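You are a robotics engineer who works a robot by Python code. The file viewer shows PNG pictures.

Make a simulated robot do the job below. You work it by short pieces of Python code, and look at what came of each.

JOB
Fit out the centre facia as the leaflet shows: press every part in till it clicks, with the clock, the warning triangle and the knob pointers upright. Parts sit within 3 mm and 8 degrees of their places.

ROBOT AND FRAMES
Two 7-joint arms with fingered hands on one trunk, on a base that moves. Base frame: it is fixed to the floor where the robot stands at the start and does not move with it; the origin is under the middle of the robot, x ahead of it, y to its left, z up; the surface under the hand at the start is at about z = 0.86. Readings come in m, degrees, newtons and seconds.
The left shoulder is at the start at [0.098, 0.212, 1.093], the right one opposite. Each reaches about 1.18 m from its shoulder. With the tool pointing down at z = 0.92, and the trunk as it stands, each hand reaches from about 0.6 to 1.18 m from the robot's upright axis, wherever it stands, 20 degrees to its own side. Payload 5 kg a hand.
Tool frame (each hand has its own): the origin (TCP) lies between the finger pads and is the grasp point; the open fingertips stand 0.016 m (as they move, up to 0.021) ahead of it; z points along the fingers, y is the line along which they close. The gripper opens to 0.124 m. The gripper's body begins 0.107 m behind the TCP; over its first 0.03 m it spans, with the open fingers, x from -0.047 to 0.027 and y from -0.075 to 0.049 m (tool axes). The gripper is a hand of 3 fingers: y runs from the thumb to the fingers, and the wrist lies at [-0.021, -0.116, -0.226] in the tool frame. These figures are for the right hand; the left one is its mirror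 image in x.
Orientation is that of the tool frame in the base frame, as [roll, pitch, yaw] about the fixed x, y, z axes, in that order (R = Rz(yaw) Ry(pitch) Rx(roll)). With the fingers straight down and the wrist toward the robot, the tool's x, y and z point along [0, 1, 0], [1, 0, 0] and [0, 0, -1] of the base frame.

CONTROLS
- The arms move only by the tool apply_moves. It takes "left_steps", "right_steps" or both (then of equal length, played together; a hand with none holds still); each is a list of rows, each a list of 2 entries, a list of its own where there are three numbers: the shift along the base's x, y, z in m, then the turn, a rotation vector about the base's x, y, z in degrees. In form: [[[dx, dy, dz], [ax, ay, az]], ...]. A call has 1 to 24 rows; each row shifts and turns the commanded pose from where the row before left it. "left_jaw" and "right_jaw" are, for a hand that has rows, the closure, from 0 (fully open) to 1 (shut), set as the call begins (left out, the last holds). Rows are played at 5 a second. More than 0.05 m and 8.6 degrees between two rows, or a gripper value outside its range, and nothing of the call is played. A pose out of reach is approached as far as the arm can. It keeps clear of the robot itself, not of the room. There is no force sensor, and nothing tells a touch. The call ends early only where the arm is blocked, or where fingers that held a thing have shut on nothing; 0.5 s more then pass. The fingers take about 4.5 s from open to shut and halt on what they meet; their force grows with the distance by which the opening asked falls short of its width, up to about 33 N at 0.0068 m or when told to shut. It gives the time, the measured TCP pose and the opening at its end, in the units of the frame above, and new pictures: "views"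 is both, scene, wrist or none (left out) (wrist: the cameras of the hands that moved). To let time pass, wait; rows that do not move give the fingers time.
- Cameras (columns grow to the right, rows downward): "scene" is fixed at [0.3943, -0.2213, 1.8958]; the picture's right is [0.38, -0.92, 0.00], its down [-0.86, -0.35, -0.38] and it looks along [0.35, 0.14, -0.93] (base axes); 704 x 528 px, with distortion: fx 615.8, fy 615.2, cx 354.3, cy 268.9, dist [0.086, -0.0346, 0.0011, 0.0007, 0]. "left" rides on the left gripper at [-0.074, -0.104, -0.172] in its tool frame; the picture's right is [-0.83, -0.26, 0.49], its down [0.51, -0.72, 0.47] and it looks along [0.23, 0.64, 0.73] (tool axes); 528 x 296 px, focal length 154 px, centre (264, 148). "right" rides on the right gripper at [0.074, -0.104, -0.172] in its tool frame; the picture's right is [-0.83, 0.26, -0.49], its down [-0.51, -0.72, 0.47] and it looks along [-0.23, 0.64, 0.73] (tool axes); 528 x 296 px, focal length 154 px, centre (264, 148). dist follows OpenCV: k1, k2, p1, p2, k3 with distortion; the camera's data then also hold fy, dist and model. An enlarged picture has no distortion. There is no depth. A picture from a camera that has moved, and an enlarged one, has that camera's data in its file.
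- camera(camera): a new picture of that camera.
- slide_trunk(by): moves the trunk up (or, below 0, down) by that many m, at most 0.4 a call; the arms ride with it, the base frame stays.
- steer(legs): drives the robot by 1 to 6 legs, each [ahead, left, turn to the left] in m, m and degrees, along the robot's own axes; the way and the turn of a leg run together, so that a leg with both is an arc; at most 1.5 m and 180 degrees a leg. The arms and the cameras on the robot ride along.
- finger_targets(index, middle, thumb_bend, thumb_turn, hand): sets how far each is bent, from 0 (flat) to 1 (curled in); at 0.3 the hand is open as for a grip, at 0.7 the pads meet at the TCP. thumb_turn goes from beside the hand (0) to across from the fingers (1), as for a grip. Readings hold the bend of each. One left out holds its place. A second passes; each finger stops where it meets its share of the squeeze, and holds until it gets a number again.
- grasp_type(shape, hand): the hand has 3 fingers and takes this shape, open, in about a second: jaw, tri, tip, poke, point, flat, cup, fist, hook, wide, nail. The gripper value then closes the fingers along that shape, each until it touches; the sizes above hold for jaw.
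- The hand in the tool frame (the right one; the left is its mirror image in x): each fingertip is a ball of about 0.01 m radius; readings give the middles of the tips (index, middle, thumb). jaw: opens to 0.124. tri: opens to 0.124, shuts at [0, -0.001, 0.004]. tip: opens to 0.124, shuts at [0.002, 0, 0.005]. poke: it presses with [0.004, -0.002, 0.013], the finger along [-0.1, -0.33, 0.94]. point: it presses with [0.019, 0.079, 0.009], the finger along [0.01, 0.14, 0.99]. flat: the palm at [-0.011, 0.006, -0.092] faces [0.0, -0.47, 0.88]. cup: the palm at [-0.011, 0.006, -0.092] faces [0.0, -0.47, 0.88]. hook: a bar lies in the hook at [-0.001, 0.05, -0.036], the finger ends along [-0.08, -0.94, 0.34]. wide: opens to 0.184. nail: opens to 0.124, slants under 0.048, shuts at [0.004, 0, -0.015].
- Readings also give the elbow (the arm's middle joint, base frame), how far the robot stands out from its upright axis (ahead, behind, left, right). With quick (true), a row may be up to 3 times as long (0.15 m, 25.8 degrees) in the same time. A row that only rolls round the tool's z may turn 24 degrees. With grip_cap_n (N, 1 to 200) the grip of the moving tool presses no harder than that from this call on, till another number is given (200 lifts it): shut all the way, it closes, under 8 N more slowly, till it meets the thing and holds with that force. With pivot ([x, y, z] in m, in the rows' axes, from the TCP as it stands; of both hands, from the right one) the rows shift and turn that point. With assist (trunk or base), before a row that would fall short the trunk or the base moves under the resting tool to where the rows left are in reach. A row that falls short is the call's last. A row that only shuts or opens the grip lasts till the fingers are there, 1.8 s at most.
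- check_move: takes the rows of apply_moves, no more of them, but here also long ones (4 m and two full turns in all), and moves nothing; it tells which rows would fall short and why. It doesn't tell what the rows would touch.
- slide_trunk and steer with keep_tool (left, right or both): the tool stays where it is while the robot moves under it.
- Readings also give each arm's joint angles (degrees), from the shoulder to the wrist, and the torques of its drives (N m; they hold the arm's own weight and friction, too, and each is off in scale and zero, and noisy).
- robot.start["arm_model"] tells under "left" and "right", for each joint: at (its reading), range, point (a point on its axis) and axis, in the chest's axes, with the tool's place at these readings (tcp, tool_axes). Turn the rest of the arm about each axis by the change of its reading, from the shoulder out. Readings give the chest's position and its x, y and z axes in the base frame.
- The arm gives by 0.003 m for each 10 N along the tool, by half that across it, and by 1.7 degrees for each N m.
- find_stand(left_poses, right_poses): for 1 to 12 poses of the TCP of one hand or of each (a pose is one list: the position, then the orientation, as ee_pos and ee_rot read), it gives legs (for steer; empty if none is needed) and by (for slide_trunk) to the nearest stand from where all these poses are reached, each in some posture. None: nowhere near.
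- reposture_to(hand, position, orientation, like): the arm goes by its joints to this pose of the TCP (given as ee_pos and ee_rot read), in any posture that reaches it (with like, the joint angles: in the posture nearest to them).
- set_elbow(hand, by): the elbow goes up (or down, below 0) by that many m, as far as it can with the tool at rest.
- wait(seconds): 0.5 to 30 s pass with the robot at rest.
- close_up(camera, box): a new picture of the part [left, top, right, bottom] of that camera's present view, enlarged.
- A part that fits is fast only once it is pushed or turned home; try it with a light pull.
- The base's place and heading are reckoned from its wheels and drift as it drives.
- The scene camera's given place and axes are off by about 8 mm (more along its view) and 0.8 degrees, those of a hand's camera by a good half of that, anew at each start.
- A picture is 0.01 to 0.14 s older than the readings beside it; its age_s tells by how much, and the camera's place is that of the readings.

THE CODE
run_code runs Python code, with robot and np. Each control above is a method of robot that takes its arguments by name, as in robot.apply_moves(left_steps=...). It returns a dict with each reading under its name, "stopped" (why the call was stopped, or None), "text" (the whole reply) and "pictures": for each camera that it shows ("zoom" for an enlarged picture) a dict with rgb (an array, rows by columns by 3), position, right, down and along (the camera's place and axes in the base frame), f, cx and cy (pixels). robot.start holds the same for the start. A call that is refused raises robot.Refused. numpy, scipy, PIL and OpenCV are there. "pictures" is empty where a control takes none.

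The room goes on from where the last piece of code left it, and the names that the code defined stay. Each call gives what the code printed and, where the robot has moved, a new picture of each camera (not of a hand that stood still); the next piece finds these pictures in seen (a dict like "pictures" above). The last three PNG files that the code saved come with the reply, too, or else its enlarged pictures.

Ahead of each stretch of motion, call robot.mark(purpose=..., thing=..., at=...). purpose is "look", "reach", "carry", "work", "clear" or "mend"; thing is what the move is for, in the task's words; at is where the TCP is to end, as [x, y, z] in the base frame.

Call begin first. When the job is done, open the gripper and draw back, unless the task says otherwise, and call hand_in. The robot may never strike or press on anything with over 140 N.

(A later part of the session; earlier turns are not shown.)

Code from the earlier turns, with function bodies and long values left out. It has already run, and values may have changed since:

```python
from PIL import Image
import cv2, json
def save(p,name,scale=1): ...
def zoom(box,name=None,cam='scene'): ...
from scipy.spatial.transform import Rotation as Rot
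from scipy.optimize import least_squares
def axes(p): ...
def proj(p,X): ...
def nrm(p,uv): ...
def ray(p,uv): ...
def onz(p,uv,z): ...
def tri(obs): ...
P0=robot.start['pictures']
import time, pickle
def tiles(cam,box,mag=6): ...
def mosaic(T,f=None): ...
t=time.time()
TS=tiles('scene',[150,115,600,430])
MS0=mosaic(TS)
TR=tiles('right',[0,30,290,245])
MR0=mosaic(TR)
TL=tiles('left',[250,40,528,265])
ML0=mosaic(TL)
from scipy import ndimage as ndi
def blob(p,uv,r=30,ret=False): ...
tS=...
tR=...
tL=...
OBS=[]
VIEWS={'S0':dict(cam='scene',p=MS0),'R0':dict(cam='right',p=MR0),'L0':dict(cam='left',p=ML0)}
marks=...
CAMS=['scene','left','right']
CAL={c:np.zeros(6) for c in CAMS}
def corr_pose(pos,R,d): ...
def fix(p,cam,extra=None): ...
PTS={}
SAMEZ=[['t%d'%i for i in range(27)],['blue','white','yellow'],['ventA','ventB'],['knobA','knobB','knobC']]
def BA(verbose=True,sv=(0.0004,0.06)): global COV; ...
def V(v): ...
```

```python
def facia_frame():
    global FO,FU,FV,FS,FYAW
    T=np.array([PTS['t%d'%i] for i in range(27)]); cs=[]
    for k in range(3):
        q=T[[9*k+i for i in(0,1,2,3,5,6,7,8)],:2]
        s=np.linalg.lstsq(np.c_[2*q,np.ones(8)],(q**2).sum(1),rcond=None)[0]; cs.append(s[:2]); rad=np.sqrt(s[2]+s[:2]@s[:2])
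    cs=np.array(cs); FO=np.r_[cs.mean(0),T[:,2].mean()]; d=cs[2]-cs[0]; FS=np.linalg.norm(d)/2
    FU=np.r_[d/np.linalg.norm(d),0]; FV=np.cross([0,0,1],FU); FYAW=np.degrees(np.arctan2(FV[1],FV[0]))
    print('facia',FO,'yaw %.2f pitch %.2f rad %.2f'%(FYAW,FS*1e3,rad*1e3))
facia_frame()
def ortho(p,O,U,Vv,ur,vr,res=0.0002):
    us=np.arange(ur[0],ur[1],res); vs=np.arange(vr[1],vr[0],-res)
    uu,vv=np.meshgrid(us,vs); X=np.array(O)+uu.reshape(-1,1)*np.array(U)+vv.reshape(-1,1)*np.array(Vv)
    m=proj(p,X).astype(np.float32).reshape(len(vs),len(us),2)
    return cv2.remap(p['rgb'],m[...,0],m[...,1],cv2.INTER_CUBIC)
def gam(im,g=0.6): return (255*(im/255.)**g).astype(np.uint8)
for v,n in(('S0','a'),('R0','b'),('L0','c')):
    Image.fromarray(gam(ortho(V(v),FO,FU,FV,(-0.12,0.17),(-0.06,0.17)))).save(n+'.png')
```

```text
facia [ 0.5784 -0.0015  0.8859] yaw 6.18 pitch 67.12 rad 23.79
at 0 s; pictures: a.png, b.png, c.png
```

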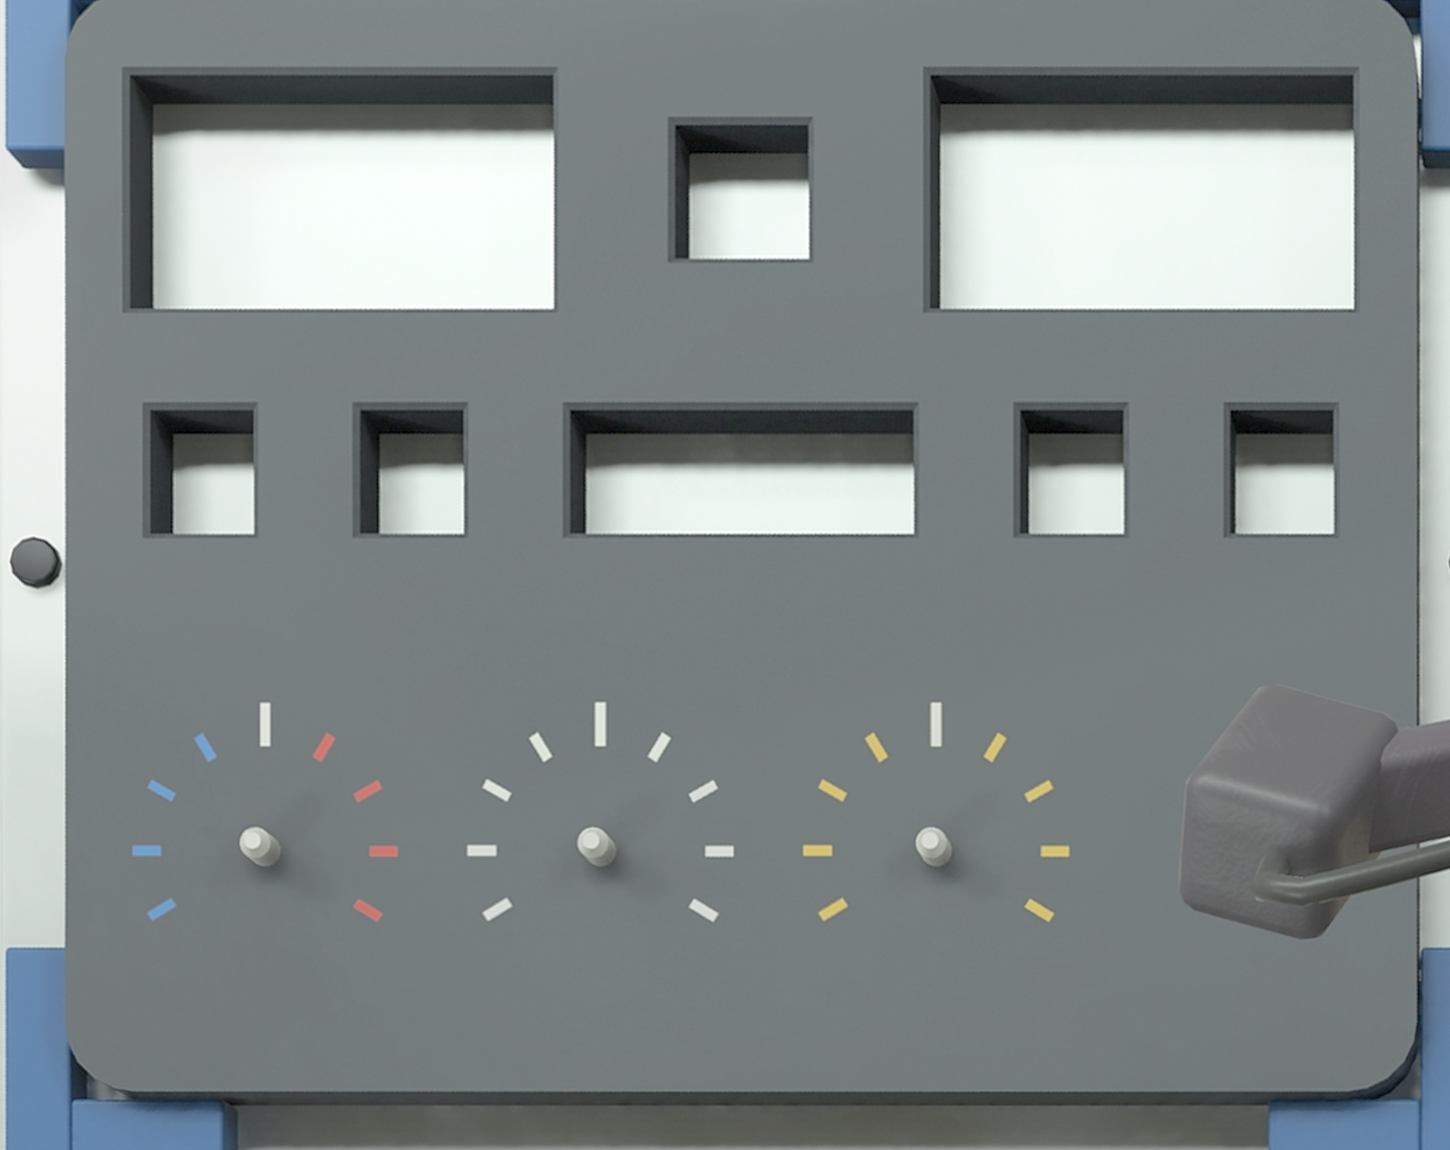

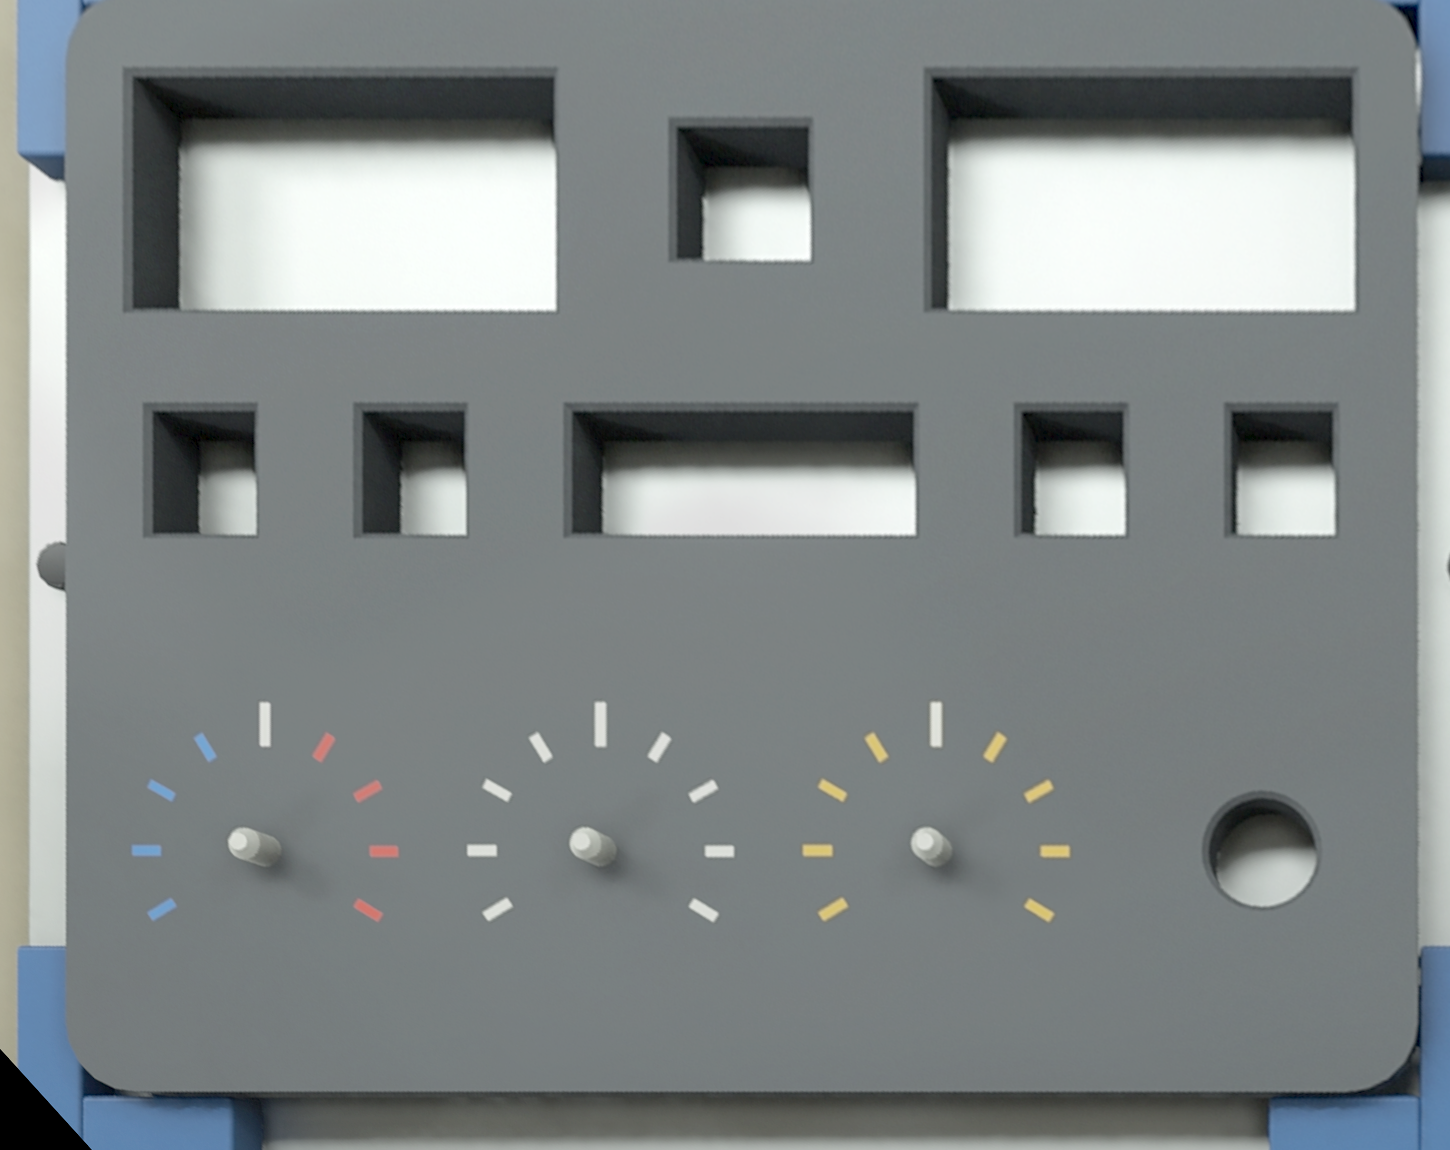

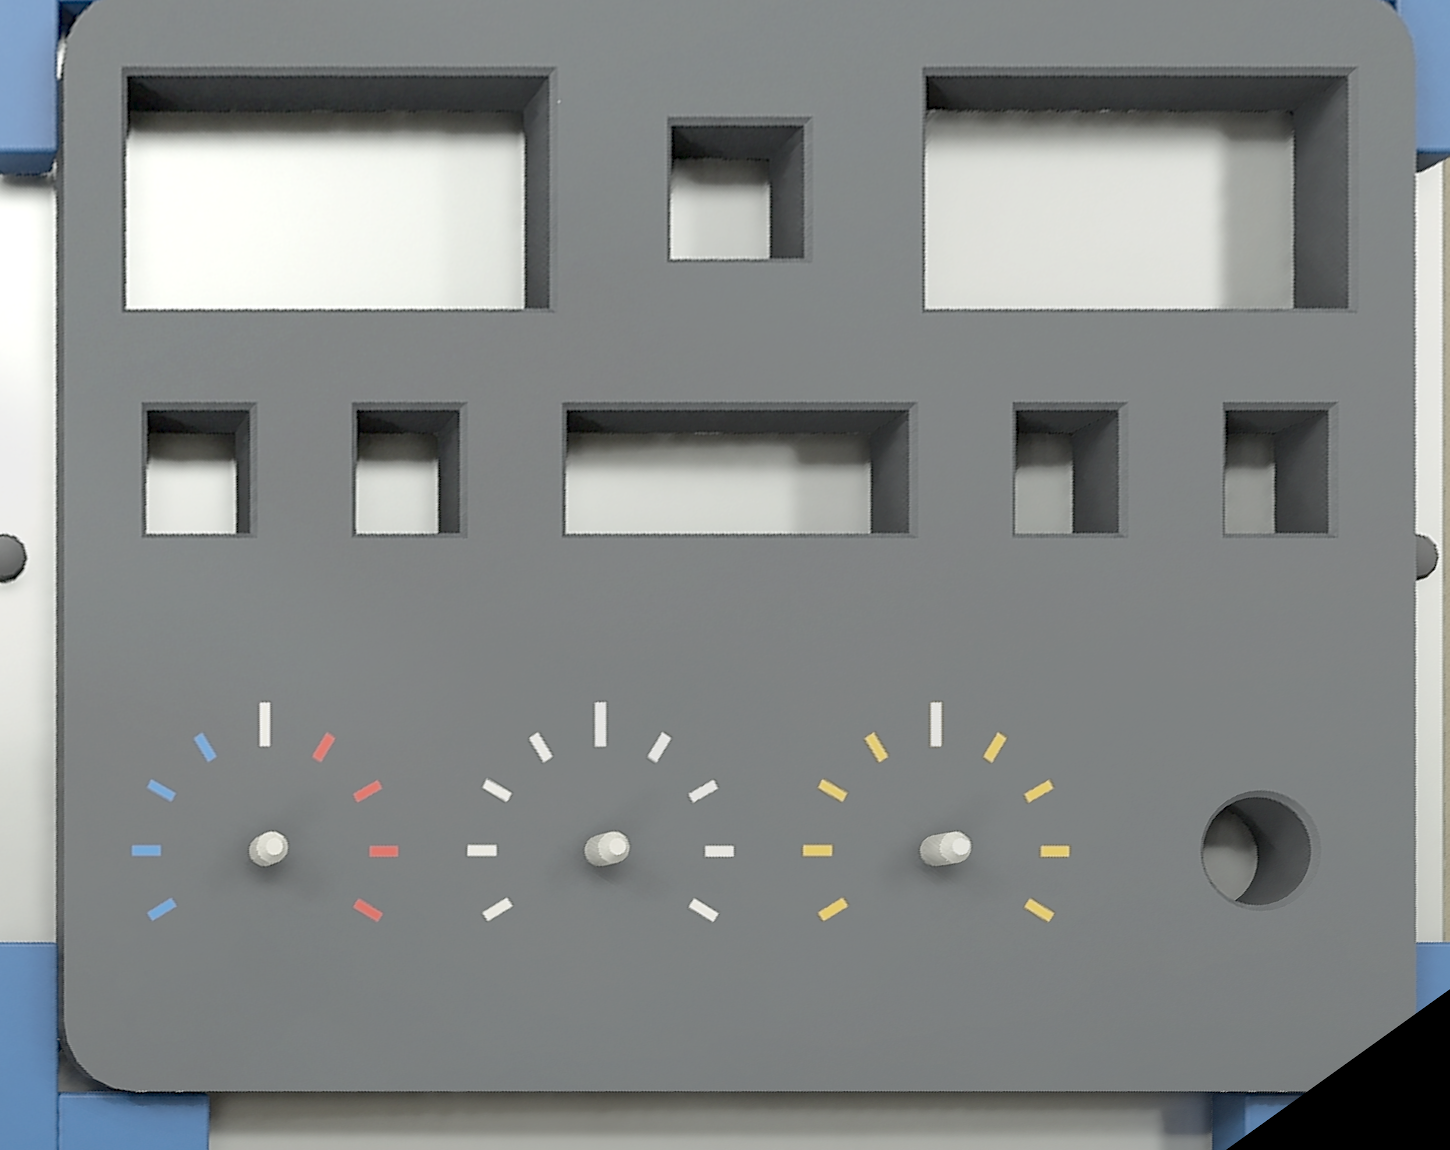

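```python
HOLE={'ventL':(-52,132),'ventR':(108,132),'haz':(28,132),'yellow':(-80,76),'green':(-38,76),'clock':(28,76),'blue':(94,76),'white':(136,76),'lighter':(132,0),'k1':(-67,0),'k2':(0,0),'k3':(67,0)}
def hole(k):
    u,v=HOLE[k]; s=FS/67.06
    return FO+FU*u*s+FV*v*s-np.array([0,0,0.0004])
def markdir(p,uv,z,r=60):
    c,px,w=blob(p,uv,r,True); X=onz(p,px,z)[:,:2]; m=(X*w[:,None]).sum(0)/w.sum()
    C=((X-m).T*w)@(X-m)/w.sum(); e,E=np.linalg.eigh(C)
    return m,np.degrees(np.arctan2(E[1,1],E[0,1]))%180,np.sqrt(12*e[::-1])*1e3
for v,k,uv in OBS:
    if k in marks: print(v,k,markdir(V(v),uv,PTS[k][2]))
print('green',markdir(V('R0'),(1293,1086),0.8837))
def sheet(ims,cols=3):
    h=max(i.shape[0] for i in ims); w=max(i.shape[1] for i in ims); rows=-(-len(ims)//cols)
    S=np.zeros((rows*h,cols*w,3),np.uint8)
    for i,im in enumerate(ims): S[(i//cols)*h:(i//cols)*h+im.shape[0],(i%cols)*w:(i%cols)*w+im.shape[1]]=im
    return S
def crop(p,c,r,s):
    x0,y0=int(c[0]-r),int(c[1]-r); M=np.array([[s,0,-s*x0],[0,s,-s*y0]],float)
    q=dict(p); q.update(rgb=cv2.warpAffine(p['rgb'],M,(int(2*r*s),int(2*r*s)),flags=cv2.INTER_CUBIC),f=p['f']*s,cx=(p['cx']-x0)*s,cy=(p['cy']-y0)*s); return q
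C1=[crop(V('R0'),(285,355),100,3),crop(V('R0'),(472,105),75,4),crop(V('R0'),(85,530),100,3),crop(V('R0'),(1011,322),50,6)]
Image.fromarray(gam(sheet([c['rgb'] for c in C1],2))).save('a.png')
C2=[crop(V('R0'),(618,270),150,2.5),crop(V('S0'),(454,500),187.5,2),crop(V('S0'),(2270,1660),187.5,2),crop(V('S0'),(2486,1400),75,5)]
Image.fromarray(gam(sheet([c['rgb'] for c in C2],2))).save('b.png')
```

```text
S0 blue (array([0.8646, 0.3145]), np.float64(56.41313620233509), array([12.3099,  3.1264]))
R0 blue (array([0.8647, 0.3145]), np.float64(55.81496615506501), array([12.2582,  3.0424]))
L0 blue (array([0.8646, 0.3145]), np.float64(55.972400635760245), array([12.0173,  3.2447]))
S0 white (array([0.7097, 0.235 ]), np.float64(163.7363391480519), array([12.0627,  3.2132]))
R0 white (array([0.7097, 0.2349]), np.float64(163.99300624488126), array([11.9073,  3.2426]))
L0 white (array([0.7097, 0.2349]), np.float64(163.63395149278355), array([12.008 ,  3.0708]))
S0 yellow (array([0.9988, 0.058 ]), np.float64(130.42591507266337), array([12.0824,  3.287 ]))
R0 yellow (array([0.9989, 0.058 ]), np.float64(130.95161175588436), array([11.5765,  3.2343]))
L0 yellow (array([0.9989, 0.058 ]), np.float64(130.64820284330602), array([11.7367,  3.1591]))
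S0 ventA (array([0.825 , 0.2093]), np.float64(126.37272188133015), array([15.5128, 11.1821]))
R0 ventA (array([0.8251, 0.2093]), np.float64(126.28761705600712), array([15.5899, 11.8865]))
L0 ventA (array([0.8251, 0.2094]), np.float64(126.62427719910644), array([15.7425, 11.4172]))
S0 ventB (array([0.9536, 0.2055]), np.float64(140.74942742415024), array([15.4748, 11.4516]))
R0 ventB (array([0.9535, 0.2055]), np.float64(142.5702665021757), array([15.9099, 12.3666]))
L0 ventB (array([0.9535, 0.2055]), np.float64(140.9930200986298), array([16.24  , 11.9724]))
S0 knobA (array([0.9265, 0.0924]), np.float64(30.659737174996337), array([13.211 ,  3.4197]))
R0 knobA (array([0.9265, 0.0923]), np.float64(30.422739256419646), array([13.6538,  3.7056]))
L0 knobA (array([0.9265, 0.0923]), np.float64(30.159114594432197), array([13.2517,  3.6058]))
S0 knobC (array([ 0.7678, -0.3538]), np.float64(170.37001931855718), array([13.2199,  3.4181]))
R0 knobC (array([ 0.7678, -0.3539]), np.float64(170.27730894336617), array([13.3878,  3.8954]))
L0 knobC (array([ 0.7678, -0.3538]), np.float64(170.20435172254844), array([13.2179,  3.5623]))
R0 knobB (array([ 0.7636, -0.245 ]), np.float64(47.49215576968638), array([13.6024,  3.9495]))
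L0 knobB (array([ 0.7636, -0.245 ]), np.float64(48.19860759372754), array([13.2782,  3.5828]))
S0 haz (array([0.6164, 0.2126]), np.float64(50.44022914465833), array([8.5339, 8.1475]))
L0 haz (array([0.6164, 0.2126]), np.float64(47.51412475747091), array([8.52  , 8.1397]))
green (array([ 0.6218, -0.2459]), np.float64(72.00243324476934), array([11.8905,  3.0528]))
at 0 s; pictures: a.png, b.png
```

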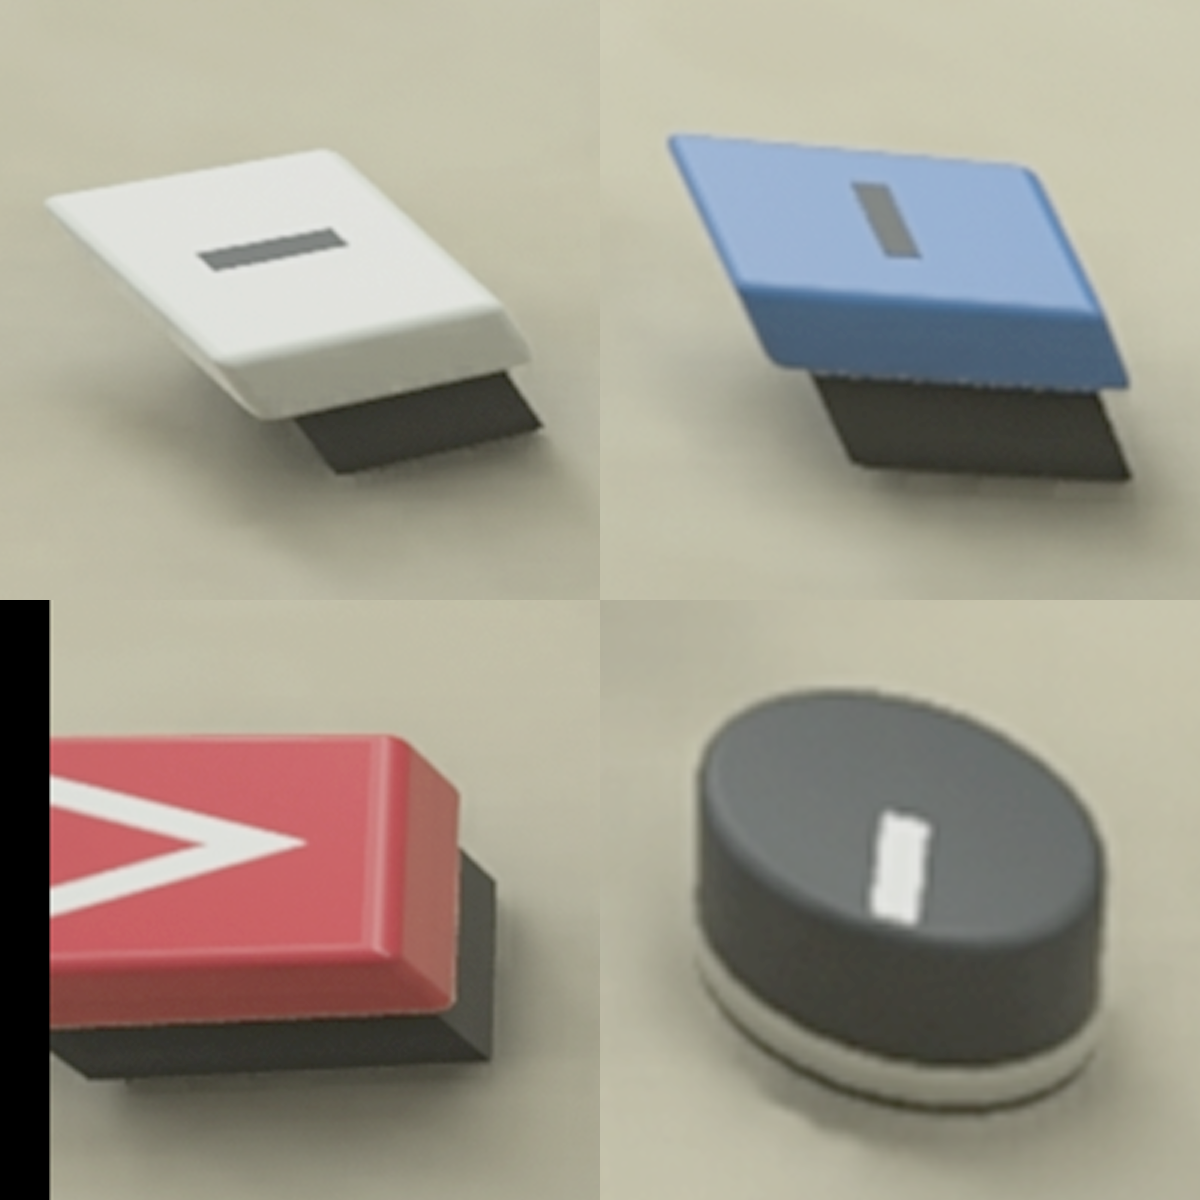

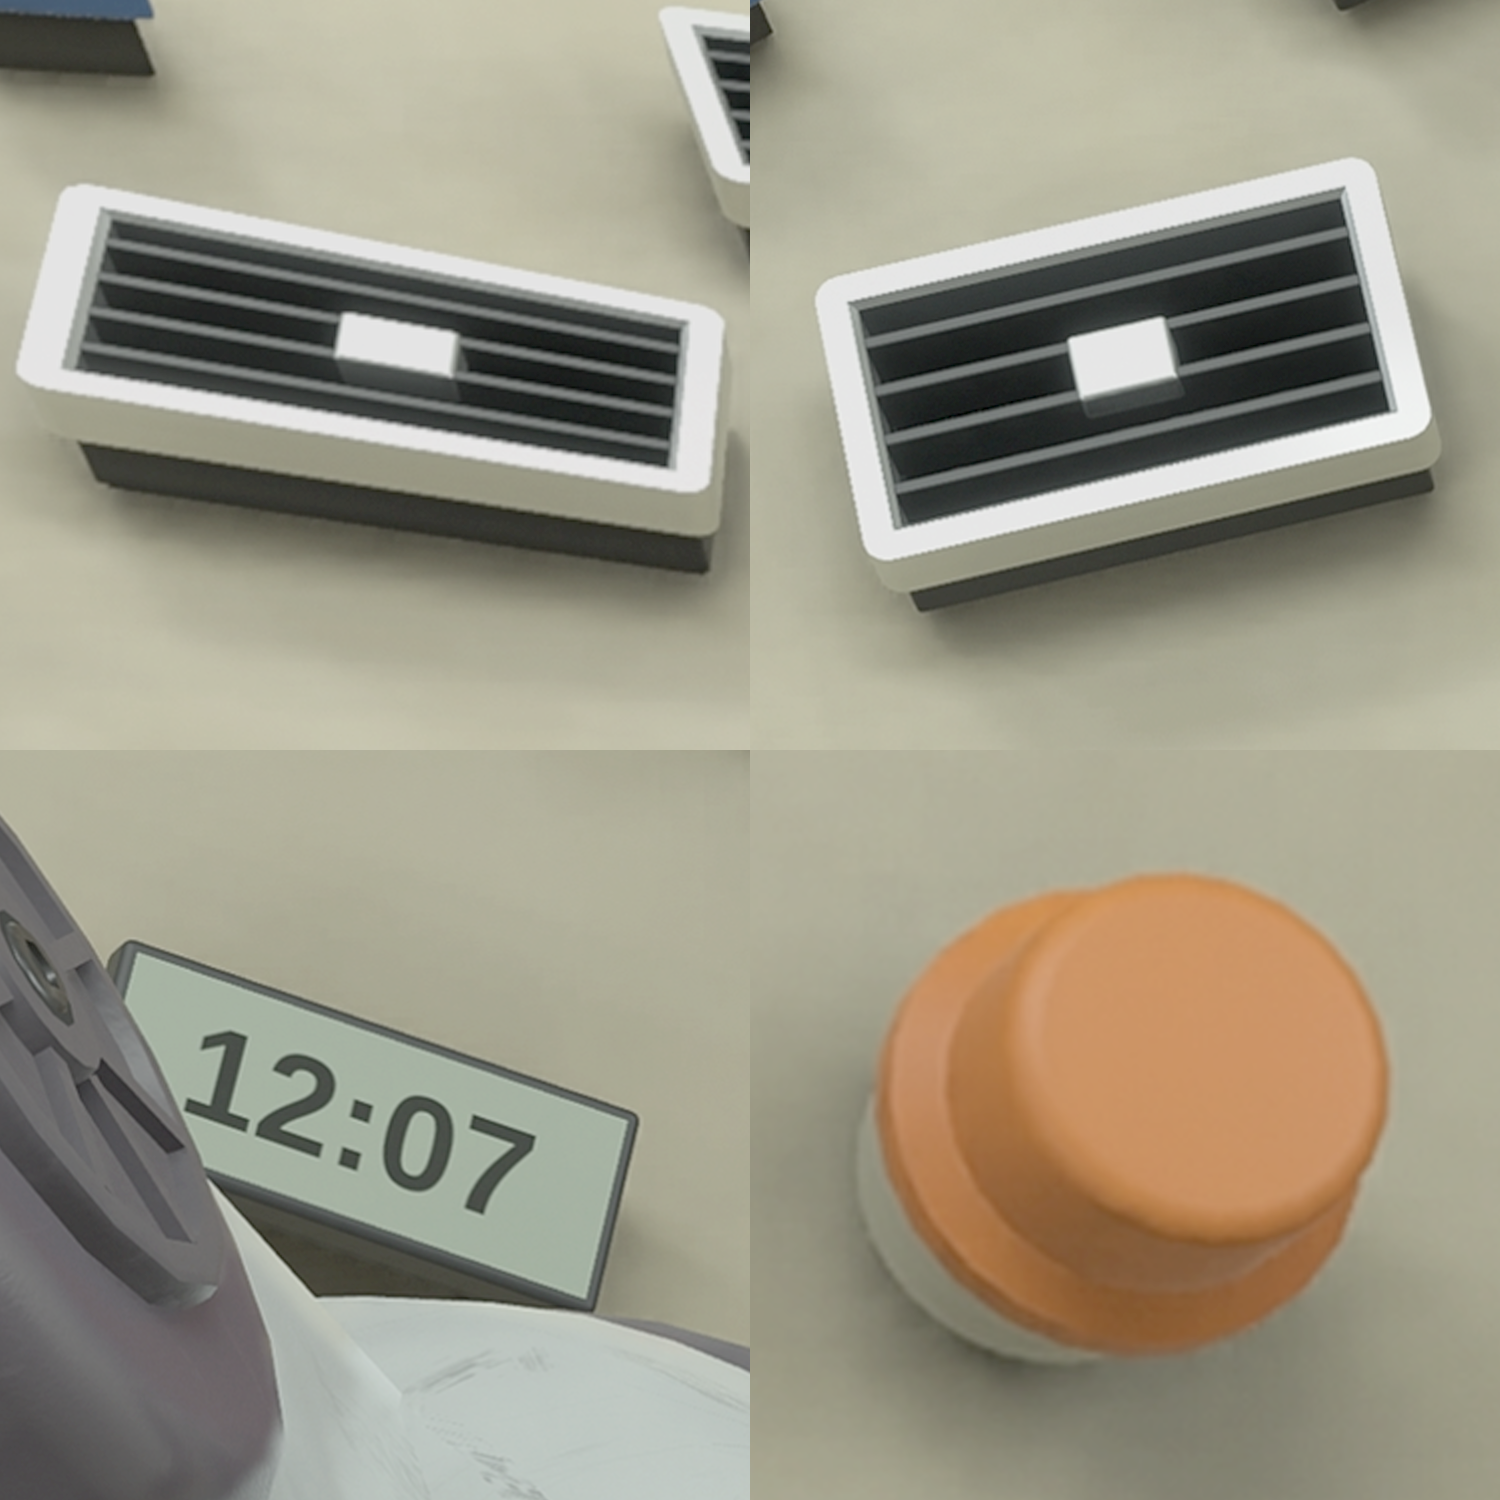

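```python
def local(X,c,yaw):
    R=Rot.from_euler('z',yaw,degrees=True).as_matrix(); return (X-c)@R*1e3
for a,b in [((101,207),(97,301)),((689,321),(596,186)),((676,470),(647,411)),((61,368),(145,529)),((103,486),(169,612)),((710,573),(685,490))]:
    X,e=tri([(C2[0],a),(C2[1],b)]); print(X,local(X,PTS['ventA'],126.4),np.round(e,5))
def onplane(p,uv,O,n):
    d=ray(p,uv); t=((np.array(O)-p['position'])@n)/(d@n); return p['position']+d*t[:,None]
def uv_axes(yaw):
    a=np.radians(yaw); v=np.array([np.cos(a),np.sin(a),0]); return np.cross(v,[0,0,1]),v
ims=[]
for k,yaw,dz in(('ventA',36.4,0),('ventB',51,0),('white',73.7,0),('haz',40,0),('knobA',210.4,0),('yellow',40.5,0)):
    U,W=uv_axes(yaw); im=gam(ortho(V('S0'),PTS[k]+[0,0,dz],U,W,(-.05,.05),(-.035,.035),0.0002)).copy()
    cv2.line(im,(250,0),(250,350),(0,255,0),1);cv2.line(im,(0,175),(500,175),(0,255,0),1); ims.append(im)
Image.fromarray(sheet(ims,2)).save('a.png')
# blue side face
U,W=uv_axes(56.0)
for off,pts in((0.013,[(780-600,365),(1128-600,388),(742-600,290)]),(0.010,[(855-600,464),(1132-600,480)])):
    print(local(onplane(C1[1],pts,PTS['blue']-W*off,W),PTS['blue'],56))
U,W=uv_axes(36.4)
print(local(onplane(C2[0],[(400,442),(400,489)],PTS['ventA']-W*0.026,W),PTS['ventA'],36.4))
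# leaflet corners
print('leaflet BL',tri([(V('S0'),(1108,818)),(V('R0'),(1067,579)),(V('L0'),(647,518))]))
print('foot',onz(V('L0'),(414,367),0.861),'BR',onz(V('S0'),(2464,1082),0.862))
print('TL',tri([(fix(P0['scene'],'scene'),(352,97)),(fix(P0['right'],'right'),(213,25)),(fix(P0['left'],'left'),(305,34))]))
print('TR',tri([(fix(P0['scene'],'scene'),(629,143)),(fix(P0['right'],'right'),(330,100))]))
```

```text
[0.8184 0.2543 0.8832] [ 40.1257 -21.2806  -0.1088] [0.0001 0.0001]
[0.8658 0.1894 0.8838] [-40.2615 -20.9543   0.4843] [0.0001 0.0001]
[0.8321 0.1643 0.8839] [-40.4348  20.9918   0.579 ] [0.0002 0.0002]
[0.7843 0.2286 0.884 ] [39.6852 21.3244  0.6335] [0. 0.]
[0.7829 0.23   0.8572] [ 41.6433  21.6097 -26.087 ] [0.0003 0.0003]
[0.8318 0.1617 0.8597] [-42.3202  22.855  -23.5813] [0.0001 0.0001]
[[-13.      13.8991  -9.8495]
 [-13.     -14.499   -9.6883]
 [-13.      14.2103  -0.6831]]
[[-10.      11.4091 -24.5774]
 [-10.     -11.8597 -24.5541]]
[[-26.      -2.9512   0.9841]
 [-26.      -0.6363 -10.7348]]
leaflet BL (array([ 0.806 , -0.0222,  0.8602]), [np.float64(0.0006366223314494756), np.float64(0.0006181603652903041), np.float64(0.0010920010102722212)])
foot [[0.9927 0.01   0.861 ]] BR [[ 0.8736 -0.4363  0.862 ]]
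TL (array([0.9535, 0.0019, 1.1232]), [np.float64(0.0010644417135669887), np.float64(0.0027440120422829936), np.float64(0.002405194678037395)])
TR (array([ 1.0281, -0.404 ,  1.1216]), [np.float64(0.00725472902133255), np.float64(0.007254729021332803)])
at 0 s; pictures: a.png
```

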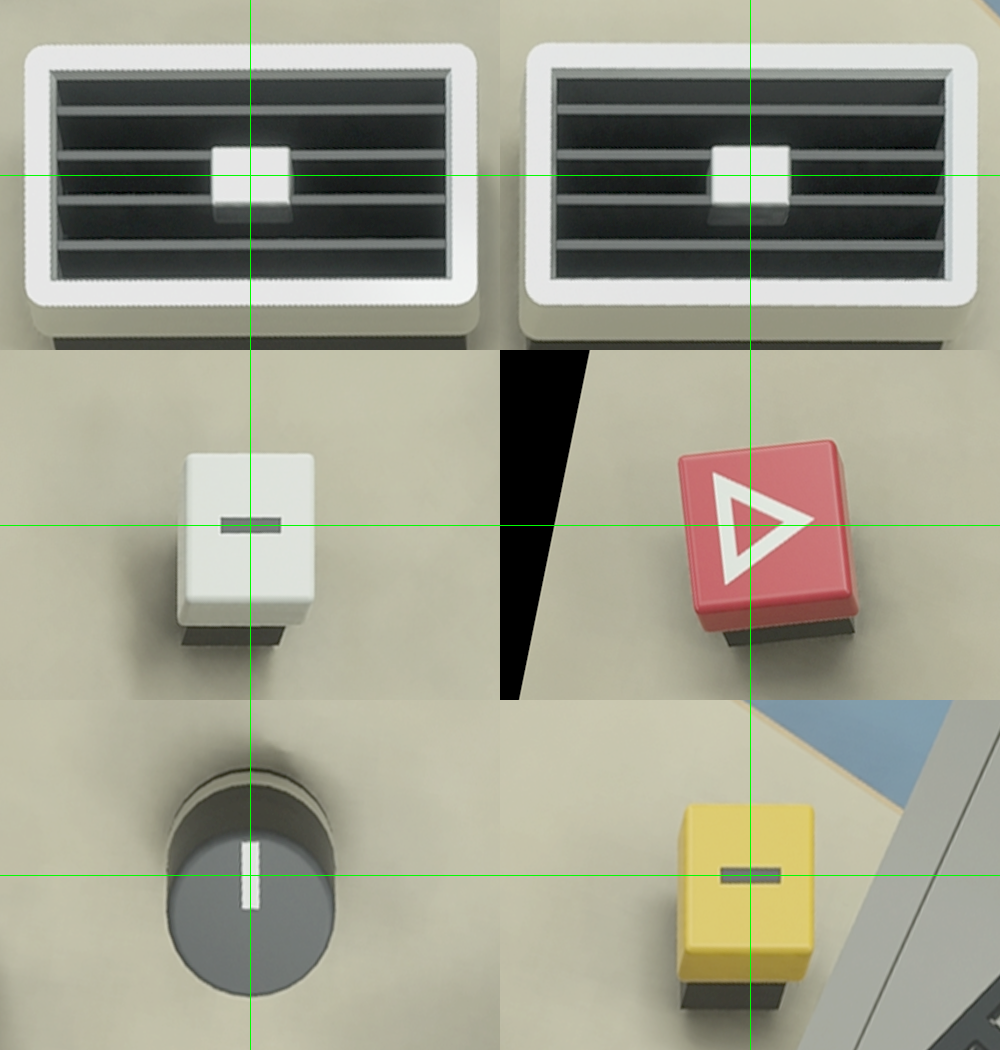

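```python
def Rh(h,tilt=0):
    a=np.radians(h); y=np.array([np.cos(a),np.sin(a),0]); z=np.array([0,0,-1.]); x=np.cross(y,z)
    return np.c_[x,y,z]@Rot.from_euler('x',tilt,degrees=True).as_matrix()
def eul(R): return Rot.from_matrix(R).as_euler('xyz',degrees=True)
LAST=robot.start
def pose(hand,r=None):
    r=r or LAST
    return np.array(r[hand+'_ee_pos']),Rot.from_euler('xyz',r[hand+'_ee_rot'],degrees=True).as_matrix()
def chk(hand,wps):
    p,R=pose(hand); rows=[]
    for q,Q in wps:
        rows.append([(np.array(q)-p).tolist(),np.degrees(Rot.from_matrix(Q@R.T).as_rotvec()).tolist()]); p,R=np.array(q),Q
    return robot.check_move(**{hand+'_steps':rows})
Z=np.array([0,0,1.])
def at(X,z): return np.array([X[0],X[1],z])
seqL=[(at(PTS['ventA'],.885),36.4),(at(hole('ventR'),.9),6.2),(at(PTS['ventB'],.885),51),(at(hole('ventL'),.9),6.2),(at(PTS['haz'],.885),-43.5),(at(hole('haz'),.9),6.2),
(at(PTS['white'],.885),-16.3),(at(hole('white'),.9),-83.8),(at(PTS['blue'],.885),-124),(at(hole('blue'),.9),-83.8),(at(PTS['yellow'],.885),-49.5),(at(hole('yellow'),.9),-83.8),(at(PTS['knobA'],.88),-125),([.75,.12,.95],-50),(at(hole('k1'),.9),31)]
r=chk('left',[(p,Rh(h)) for p,h in seqL]); print(r['text']); print(r.keys())
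seqR=[([.67,-.42,.885],0),(at(hole('clock'),.9),6.2),([.622,-.246,.885],72),(at(hole('green'),.9),96.2),([.77,-.47,.89],30),(at(hole('lighter'),.9),30),([.76,-.25,.88],80),(at(hole('k2'),.9),38),([.775,-.355,.88],130),([.7,-.2,.95],50),(at(hole('k3'),.9),-34)]
r=chk('right',[(p,Rh(h)) for p,h in seqR]); print(r['text'])
```

```text
Traceback (most recent call last):
  File "code13", line 19, in <module>
    r=chk('left',[(p,Rh(h)) for p,h in seqL]); print(r['text']); print(r.keys())
  File "code13", line 14, in chk
    return robot.check_move(**{hand+'_steps':rows})
           ~~~~~~~~~~~~~~~~^^^^^^^^^^^^^^^^^^^^^^^^
Refused: row 12 goes too far
at 0 s; pictures: scene
```

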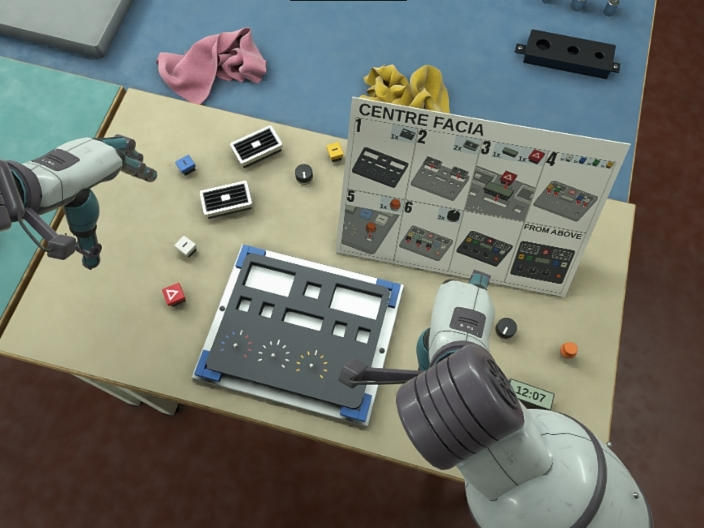

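```python
seqR=[([.67,-.42,.885],0),(at(hole('clock'),.9),6.2),([.622,-.246,.885],72),(at(hole('green'),.9),96.2),([.77,-.47,.89],30),(at(hole('lighter'),.9),30),([.76,-.25,.88],80),(at(hole('k2'),.9),38),([.775,-.355,.88],130),([.7,-.2,.95],50),(at(hole('k3'),.9),-34)]
for hand,seq in(('left',seqL),('right',seqR)):
    n=len(seq)-3
    for s in [seq[i:i+2] for i in range(0,n,2)]+[seq[n:]]:
        r=chk(hand,[(p,Rh(h)) for p,h in s]); print(hand,[(np.round(p,2).tolist(),h) for p,h in s]); print('   ',r['text'])
print(r.keys())
```

```text
left [([0.83, 0.21, 0.88], 36.4), ([0.72, -0.09, 0.9], 6.2)]
    every row is in reach
left fingertips at the last pose, as now bent (base frame): [[0.792, -0.096, 0.896], [0.789, -0.071, 0.895], [0.649, -0.103, 0.898]]
left [([0.95, 0.21, 0.88], 51), ([0.7, 0.06, 0.9], 6.2)]
    every row is in reach
left fingertips at the last pose, as now bent (base frame): [[0.775, 0.063, 0.896], [0.772, 0.088, 0.895], [0.632, 0.057, 0.898]]
left [([0.62, 0.21, 0.88], -43.5), ([0.71, -0.02, 0.9], 6.2)]
    every row is in reach
left fingertips at the last pose, as now bent (base frame): [[0.783, -0.016, 0.896], [0.781, 0.008, 0.895], [0.64, -0.023, 0.898]]
left [([0.71, 0.23, 0.88], -16.3), ([0.67, -0.13, 0.9], -83.8)]
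    left hand would fall short: row 2 (row 2: joint 7 at its end (1 is at the shoulder); short by 0.08 m and 15.0 degrees; another posture of the arm reaches the last pose; with assist the robot looks for a place from which the rows are in reach)
left fingertips at the last pose, as now bent (base frame): [[0.666, -0.2, 0.896], [0.691, -0.198, 0.895], [0.66, -0.057, 0.898]]
left [([0.86, 0.31, 0.88], -124), ([0.66, -0.09, 0.9], -83.8)]
    left hand would fall short: row 1, 2 (row 1: joint 7 at its end (1 is at the shoulder); short by 0.244 m and 82.0 degrees; another posture of the arm reaches the last pose; with assist the robot looks for a place from which the rows are in reach)
left fingertips at the last pose, as now bent (base frame): [[0.662, -0.158, 0.896], [0.687, -0.156, 0.895], [0.655, -0.015, 0.898]]
left [([1.0, 0.06, 0.88], -49.5), ([0.65, 0.09, 0.9], -83.8)]
    left hand would fall short: row 1, 2 (row 1: joint 7 at its end (1 is at the shoulder); short by 0.107 m and 11.0 degrees; another posture of the arm reaches the last pose; with assist the robot looks for a place from which the rows are in reach)
left fingertips at the last pose, as now bent (base frame): [[0.643, 0.015, 0.896], [0.668, 0.017, 0.895], [0.637, 0.158, 0.898]]
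left [([0.93, 0.09, 0.88], -125), ([0.75, 0.12, 0.95], -50), ([0.57, 0.07, 0.9], 31)]
    left hand would fall short: row 1, 2 (row 1: joint 7 at its end (1 is at the shoulder); short by 0.264 m and 79.0 degrees; another posture of the arm reaches the last pose; with assist the robot looks for a place from which the rows are in reach)
left fingertips at the last pose, as now bent (base frame): [[0.636, 0.094, 0.896], [0.623, 0.115, 0.895], [0.509, 0.028, 0.898]]
right [([0.67, -0.42, 0.88], 0), ([0.66, -0.02, 0.9], 6.2)]
    every row is in reach
right fingertips at the last pose, as now bent (base frame): [[0.727, -0.004, 0.895], [0.73, -0.029, 0.894], [0.585, -0.029, 0.897]]
right [([0.62, -0.25, 0.88], 72), ([0.65, 0.04, 0.9], 96.2)]
    right hand would fall short: row 1, 2 (row 1: joint 7 at its end (1 is at the shoulder); short by 0.099 m and 27.0 degrees; another posture of the arm reaches the last pose; with assist the robot looks for a place from which the rows are in reach)
right fingertips at the last pose, as now bent (base frame): [[0.633, 0.114, 0.895], [0.658, 0.118, 0.894], [0.658, -0.027, 0.897]]
right [([0.77, -0.47, 0.89], 30), ([0.59, -0.13, 0.9], 30)]
    right hand would fall short: row 1, 2 (row 1: joint 7 at its end (1 is at the shoulder); short by 0.088 m and 8.0 degrees; another posture of the arm reaches the last pose; with assist the robot looks for a place from which the rows are in reach)
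right fingertips at the last pose, as now bent (base frame): [[0.65, -0.089, 0.895], [0.663, -0.111, 0.894], [0.53, -0.169, 0.897]]
right [([0.76, -0.25, 0.88], 80), ([0.58, -0.0, 0.9], 38)]
    right hand would fall short: row 1, 2 (row 1: joint 7 at its end (1 is at the shoulder); short by 0.143 m and 39.0 degrees; another posture of the arm reaches the last pose; with assist the robot looks for a place from which the rows are in reach)
right fingertips at the last pose, as now bent (base frame): [[0.629, 0.049, 0.895], [0.645, 0.03, 0.894], [0.522, -0.045, 0.897]]
right [([0.78, -0.36, 0.88], 130), ([0.7, -0.2, 0.95], 50), ([0.59, -0.07, 0.9], -34)]
    right hand would fall short: row 1, 2 (row 1: joint 7 at its end (1 is at the shoulder); short by 0.228 m and 90.0 degrees; another posture of the arm reaches the last pose; with assist the robot looks for a place from which the rows are in reach)
right fingertips at the last pose, as now bent (base frame): [[0.649, -0.1, 0.895], [0.636, -0.122, 0.894], [0.526, -0.028, 0.897]]
dict_keys(['stopped', 'text', 'right hand would fall short', 'right fingertips at the last pose, as now bent (base frame)', 'pictures'])
at 0 s; pictures: scene
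```

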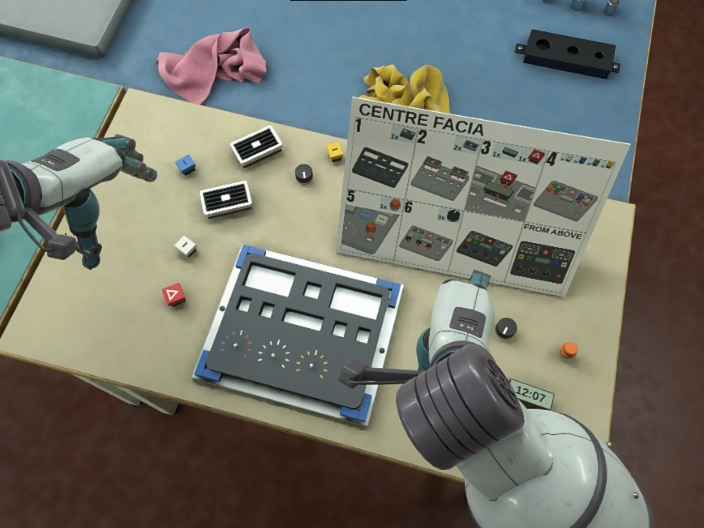

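```python
AM=robot.start['arm_model']
def fk(hand,q,r=None,full=False):
    r=r or LAST; m=AM[hand]; C=np.array(r['chest axes']).T; c=np.array(r['chest position'])
    R=np.eye(3); t=np.zeros(3); P=[];A=[]
    for i in range(7):
        a=np.array(m['axis'][i]); a=a/np.linalg.norm(a); p=np.array(m['point'][i])
        P.append(c+C@(R@p+t)); A.append(C@R@a)
        Ri=cv2.Rodrigues(a*np.radians(q[i]-m['at'][i]))[0]; t=R@(p-Ri@p)+t; R=R@Ri
    pos=c+C@(R@np.array(m['tcp'])+t); Rt=C@R@np.array(m['tool_axes']).T
    return (pos,Rt,np.array(P),np.array(A)) if full else (pos,Rt)
print(fk('left',LAST['left_joint angles'],full=True))
def ik(hand,pos,R,q0,it=60,r=None,center=0.02):
    q=np.array(q0,float); lim=np.array(AM[hand]['range']); mid=lim.mean(1); half=(lim[:,1]-lim[:,0])/2
    for k in range(it):
        p,Q,P,A=fk(hand,q,r,True); e=np.r_[pos-p,0.3*cv2.Rodrigues(R@Q.T)[0].ravel()]
        J=np.r_[np.cross(A,p-P).T,0.3*A.T]; Ji=J.T@np.linalg.inv(J@J.T+1e-5*np.eye(6))
        s=(q-mid)/half; dq=Ji@e+(np.eye(7)-Ji@J)@(-center*s**9)*(k<it-5)
        dq*=min(1,0.3/max(np.abs(dq).max(),1e-9)); q=np.clip(q+np.degrees(dq),lim[:,0],lim[:,1])
    return q,np.linalg.norm(e)
qa=np.array(LAST['left_joint angles']); qb=qa.copy(); qb[4]+=180; qb[5]*=-1; qb[6]+=180
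for nm,X in(('white hole',at(hole('white'),.9)),('k1',at(hole('k1'),.9)),('knobA',at(PTS['knobA'],.88))):
  for q00 in(qa,qb):
    print(nm,q00[5])
    for hs in(range(0,-151,-30),range(30,211,30)):
        q=q00
        for h in hs:
            q,e=ik('left',X,Rh(h),q); print('  ',h,q.round(0),round(e,4),fk('left',q,full=True)[2][3].round(2))
```

```text
(array([0.6333, 0.2195, 1.1515]), array([[ 0.0009,  1.0001,  0.0002],
       [ 1.    , -0.0009, -0.0001],
       [-0.0001,  0.0002, -1.0001]]), array([[0.0981, 0.1283, 1.0932],
       [0.0981, 0.2121, 1.0932],
       [0.1885, 0.3234, 1.0859],
       [0.4203, 0.5676, 1.0939],
       [0.472 , 0.4735, 1.1925],
       [0.5174, 0.241 , 1.377 ],
       [0.5506, 0.241 , 1.333 ]]), array([[ 0.    , -1.    ,  0.    ],
       [ 0.0804,  0.    ,  0.9968],
       [-0.63  , -0.775 ,  0.0508],
       [ 0.5172, -0.4675, -0.7169],
       [-0.1517,  0.7744, -0.6143],
       [ 0.6747,  0.5353,  0.5082],
       [-0.602 ,  0.0007,  0.7985]]))
white hole 113.5
   0 [ 119.   18.  -79.  115. -130.  102.  -92.] 0.0 [0.56 0.33 1.04]
   -30 [ 120.   25.  -80.  116. -123.   80. -120.] 0.0 [0.54 0.38 1.05]
   -60 [ 122.   29.  -81.  111. -106.   64. -155.] 0.0 [0.53 0.41 1.07]
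   -90 [ 111.   24.  -67.  102.  -90.   73. -172.] 0.1308 [0.54 0.38 0.99]
   -120 [ 101.    9.  -48.   88.  -90.  100. -172.] 0.2975 [0.54 0.26 0.91]
   -150 [ 103.   -3.  -46.   71.  -87.  115. -172.] 0.4445 [0.55 0.16 0.93]
   30 [ 133.   12.  -94.  108. -114.  107.  -57.] 0.0 [0.57 0.27 1.15]
   60 [ 145.    4. -106.   98.  -91.  106.  -30.] 0.0 [0.56 0.21 1.24]
   90 [ 148.   -2. -112.   87.  -71.  107.   -9.] 0.0 [0.54 0.16 1.26]
   120 [ 148.   -3. -115.   78.  -54.  107.   11.] 0.0 [0.54 0.15 1.26]
   150 [ 146.   -1. -116.   73.  -41.  103.   35.] 0.0 [0.55 0.17 1.24]
   180 [ 144.    5. -114.   74.  -33.   93.   59.] 0.0 [0.56 0.22 1.23]
   210 [ 144.   12. -112.   81.  -31.   76.   83.] 0.0 [0.55 0.28 1.23]
white hole -113.5
   0 [ 117.   18.  -77.  115.   49. -103.   87.] 0.0 [0.56 0.33 1.03]
   -30 [117.  25. -77. 116.  56. -83.  59.] 0.0 [0.54 0.38 1.04]
   -60 [117.  28. -76. 111.  72. -68.  23.] 0.0 [0.53 0.41 1.04]
   -90 [116.  26. -74. 102.  94. -68. -17.] 0.0 [0.54 0.39 1.03]
   -120 [116.  20. -72.  91. 109. -81. -50.] 0.0 [0.55 0.35 1.02]
   -150 [118.  14. -75.  81. 118. -96. -78.] 0.0 [0.57 0.29 1.04]
   30 [ 133.   12.  -93.  108.   65. -108.  122.] 0.0 [0.57 0.27 1.15]
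   60 [ 144.    4. -105.   98.   88. -106.  150.] 0.0 [0.56 0.21 1.24]
   90 [ 151.   -3. -115.   87.  111. -104.  170.] 0.0 [0.54 0.16 1.28]
   120 [ 166.  -18. -143.   78.  152.  -90.  172.] 0.0036 [0.46 0.04 1.36]
   150 [ 165.  -20. -147.   73.  164.  -93.  172.] 0.1158 [0.46 0.03 1.35]
   180 [ 162.  -16. -147.   69.  164.  -94.  172.] 0.2541 [0.48 0.06 1.33]
   210 [ 160.  -12. -147.   68.  164.  -93.  172.] 0.3946 [0.5  0.09 1.33]
k1 113.5
   0 [ 112.   43.  -70.  140. -127.  105.  -94.] 0.0 [0.46 0.52 1.02]
   -30 [ 112.   52.  -69.  139. -119.   81. -125.] 0.0 [0.41 0.57 1.03]
   -60 [ 113.   56.  -71.  133. -100.   66. -163.] 0.0 [0.39 0.59 1.04]
   -90 [  90.   41.  -41.  123.  -88.   88. -172.] 0.1437 [0.42 0.51 0.89]
   -120 [  83.   19.  -25.  112.  -85.  115. -172.] 0.2679 [0.45 0.35 0.8 ]
   -150 [  89.    7.  -27.   94.  -69.  115. -172.] 0.3992 [0.5  0.25 0.83]
   30 [ 136.   36.  -95.  137. -113.  108.  -54.] 0.0 [0.5  0.47 1.16]
   60 [ 148.   27. -108.  129.  -93.  106.  -23.] 0.0 [0.51 0.4  1.25]
   90 [ 152.   22. -113.  120.  -74.  105.   -0.] 0.0 [0.51 0.36 1.28]
   120 [ 151.   22. -115.  112.  -59.  103.   21.] 0.0 [0.52 0.36 1.28]
   150 [ 149.   25. -114.  107.  -48.   99.   42.] 0.0 [0.51 0.39 1.25]
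   180 [ 146.   31. -112.  106.  -41.   90.   65.] 0.0 [0.5  0.43 1.23]
   210 [ 145.   39. -110.  109.  -40.   77.   87.] 0.0 [0.47 0.49 1.21]
k1 -113.5
   0 [ 111.   43.  -69.  141.   53. -105.   85.] 0.0 [0.46 0.51 1.01]
   -30 [111.  52. -68. 139.  61. -82.  54.] 0.0 [0.41 0.57 1.02]
   -60 [110.  55. -67. 133.  80. -68.  17.] 0.0 [0.39 0.58 1.03]
   -90 [110.  52. -67. 124. 101. -69. -21.] 0.0 [0.41 0.57 1.02]
   -120 [110.  46. -67. 115. 114. -82. -51.] 0.0 [0.45 0.53 1.01]
   -150 [114.  39. -71. 109. 122. -97. -76.] 0.0 [0.48 0.49 1.02]
   30 [ 136.   36.  -95.  137.   67. -108.  126.] 0.0 [0.5  0.47 1.16]
   60 [ 148.   27. -107.  129.   87. -107.  157.] 0.0 [0.51 0.4  1.25]
   90 [ 168.   13. -130.  120.  115.  -87.  172.] 0.0062 [0.46 0.29 1.39]
   120 [ 170.    0. -146.  113.  144.  -76.  172.] 0.0891 [0.46 0.19 1.41]
   150 [ 170.   -3. -147.  109.  164.  -75.  172.] 0.1674 [0.46 0.17 1.4 ]
   180 [ 170.    1. -147.  106.  164.  -74.  172.] 0.2632 [0.46 0.2  1.41]
   210 [ 170.    6. -147.  106.  164.  -70.  172.] 0.3913 [0.46 0.24 1.4 ]
knobA 113.5
   0 [ 110.   30.  -65.   87. -133.   82. -131.] 0.0 [0.52 0.43 0.99]
   -30 [ 114.   34.  -69.   82. -112.   67. -164.] 0.0 [0.51 0.45 1.02]
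   -60 [ 114.   30.  -67.   70.  -90.   69. -172.] 0.179 [0.52 0.43 1.02]
   -90 [ 115.   15.  -52.   40.  -89.   90. -172.] 0.4026 [0.56 0.31 1.03]
   -120 [ 129.   -7.  -55.    2.  -91.  103. -172.] 0.5905 [0.57 0.13 1.14]
   -150 [ 128.   -8.  -59.    2.  -93.  115. -172.] 0.7093 [0.57 0.12 1.13]
   30 [ 115.   26.  -72.   83. -138.   96. -101.] 0.0 [0.54 0.39 1.02]
   60 [ 122.   19.  -82.   73. -131.  108.  -74.] 0.0 [0.56 0.34 1.07]
   90 [ 131.   11.  -99.   58. -108.  112.  -48.] 0.0 [0.57 0.27 1.13]
   120 [ 134.    0. -116.   36.  -82.  115.  -31.] 0.0 [0.57 0.18 1.15]
   150 [ 128.  -12. -124.    2.  -66.  115.  -20.] 0.0417 [0.56 0.09 1.09]
   180 [ 128.   -8. -118.    2.  -51.  115.   13.] 0.0547 [0.57 0.11 1.09]
   210 [ 127.   -4. -112.    2.  -43.  115.   43.] 0.0226 [0.57 0.14 1.09]
knobA -113.5
   0 [108.  29. -61.  87.  45. -83.  48.] 0.0 [0.52 0.42 0.98]
   -30 [108.  32. -60.  82.  63. -72.  14.] 0.0 [0.51 0.44 0.98]
   -60 [109.  29. -58.  71.  83. -73. -25.] 0.0 [0.52 0.42 0.99]
   -90 [113.  22. -58.  55.  97. -87. -61.] 0.0 [0.54 0.37 1.01]
   -120 [ 120.   12.  -64.   31.  103. -104.  -96.] 0.0 [0.57 0.28 1.06]
   -150 [ 127.   -4.  -76.    2.  100. -115. -137.] 0.0233 [0.57 0.15 1.11]
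   30 [112.  25. -68.  83.  38. -98.  77.] 0.0 [0.54 0.38 1.  ]
   60 [ 117.   18.  -74.   73.   42. -112.  102.] 0.0 [0.56 0.33 1.03]
   90 [ 130.   11.  -97.   58.   70. -113.  131.] 0.0 [0.57 0.27 1.13]
   120 [ 134.    0. -116.   36.   98. -115.  149.] 0.0 [0.57 0.18 1.15]
   150 [ 128.  -12. -124.    2.  113. -115.  160.] 0.0421 [0.56 0.09 1.09]
   180 [ 128.   -9. -137.    2.  145. -115.  172.] 0.1514 [0.57 0.11 1.09]
   210 [ 128.   -5. -147.    2.  164. -115.  172.] 0.2631 [0.57 0.15 1.08]
at 0 s; pictures: none, as the robot has not moved
```

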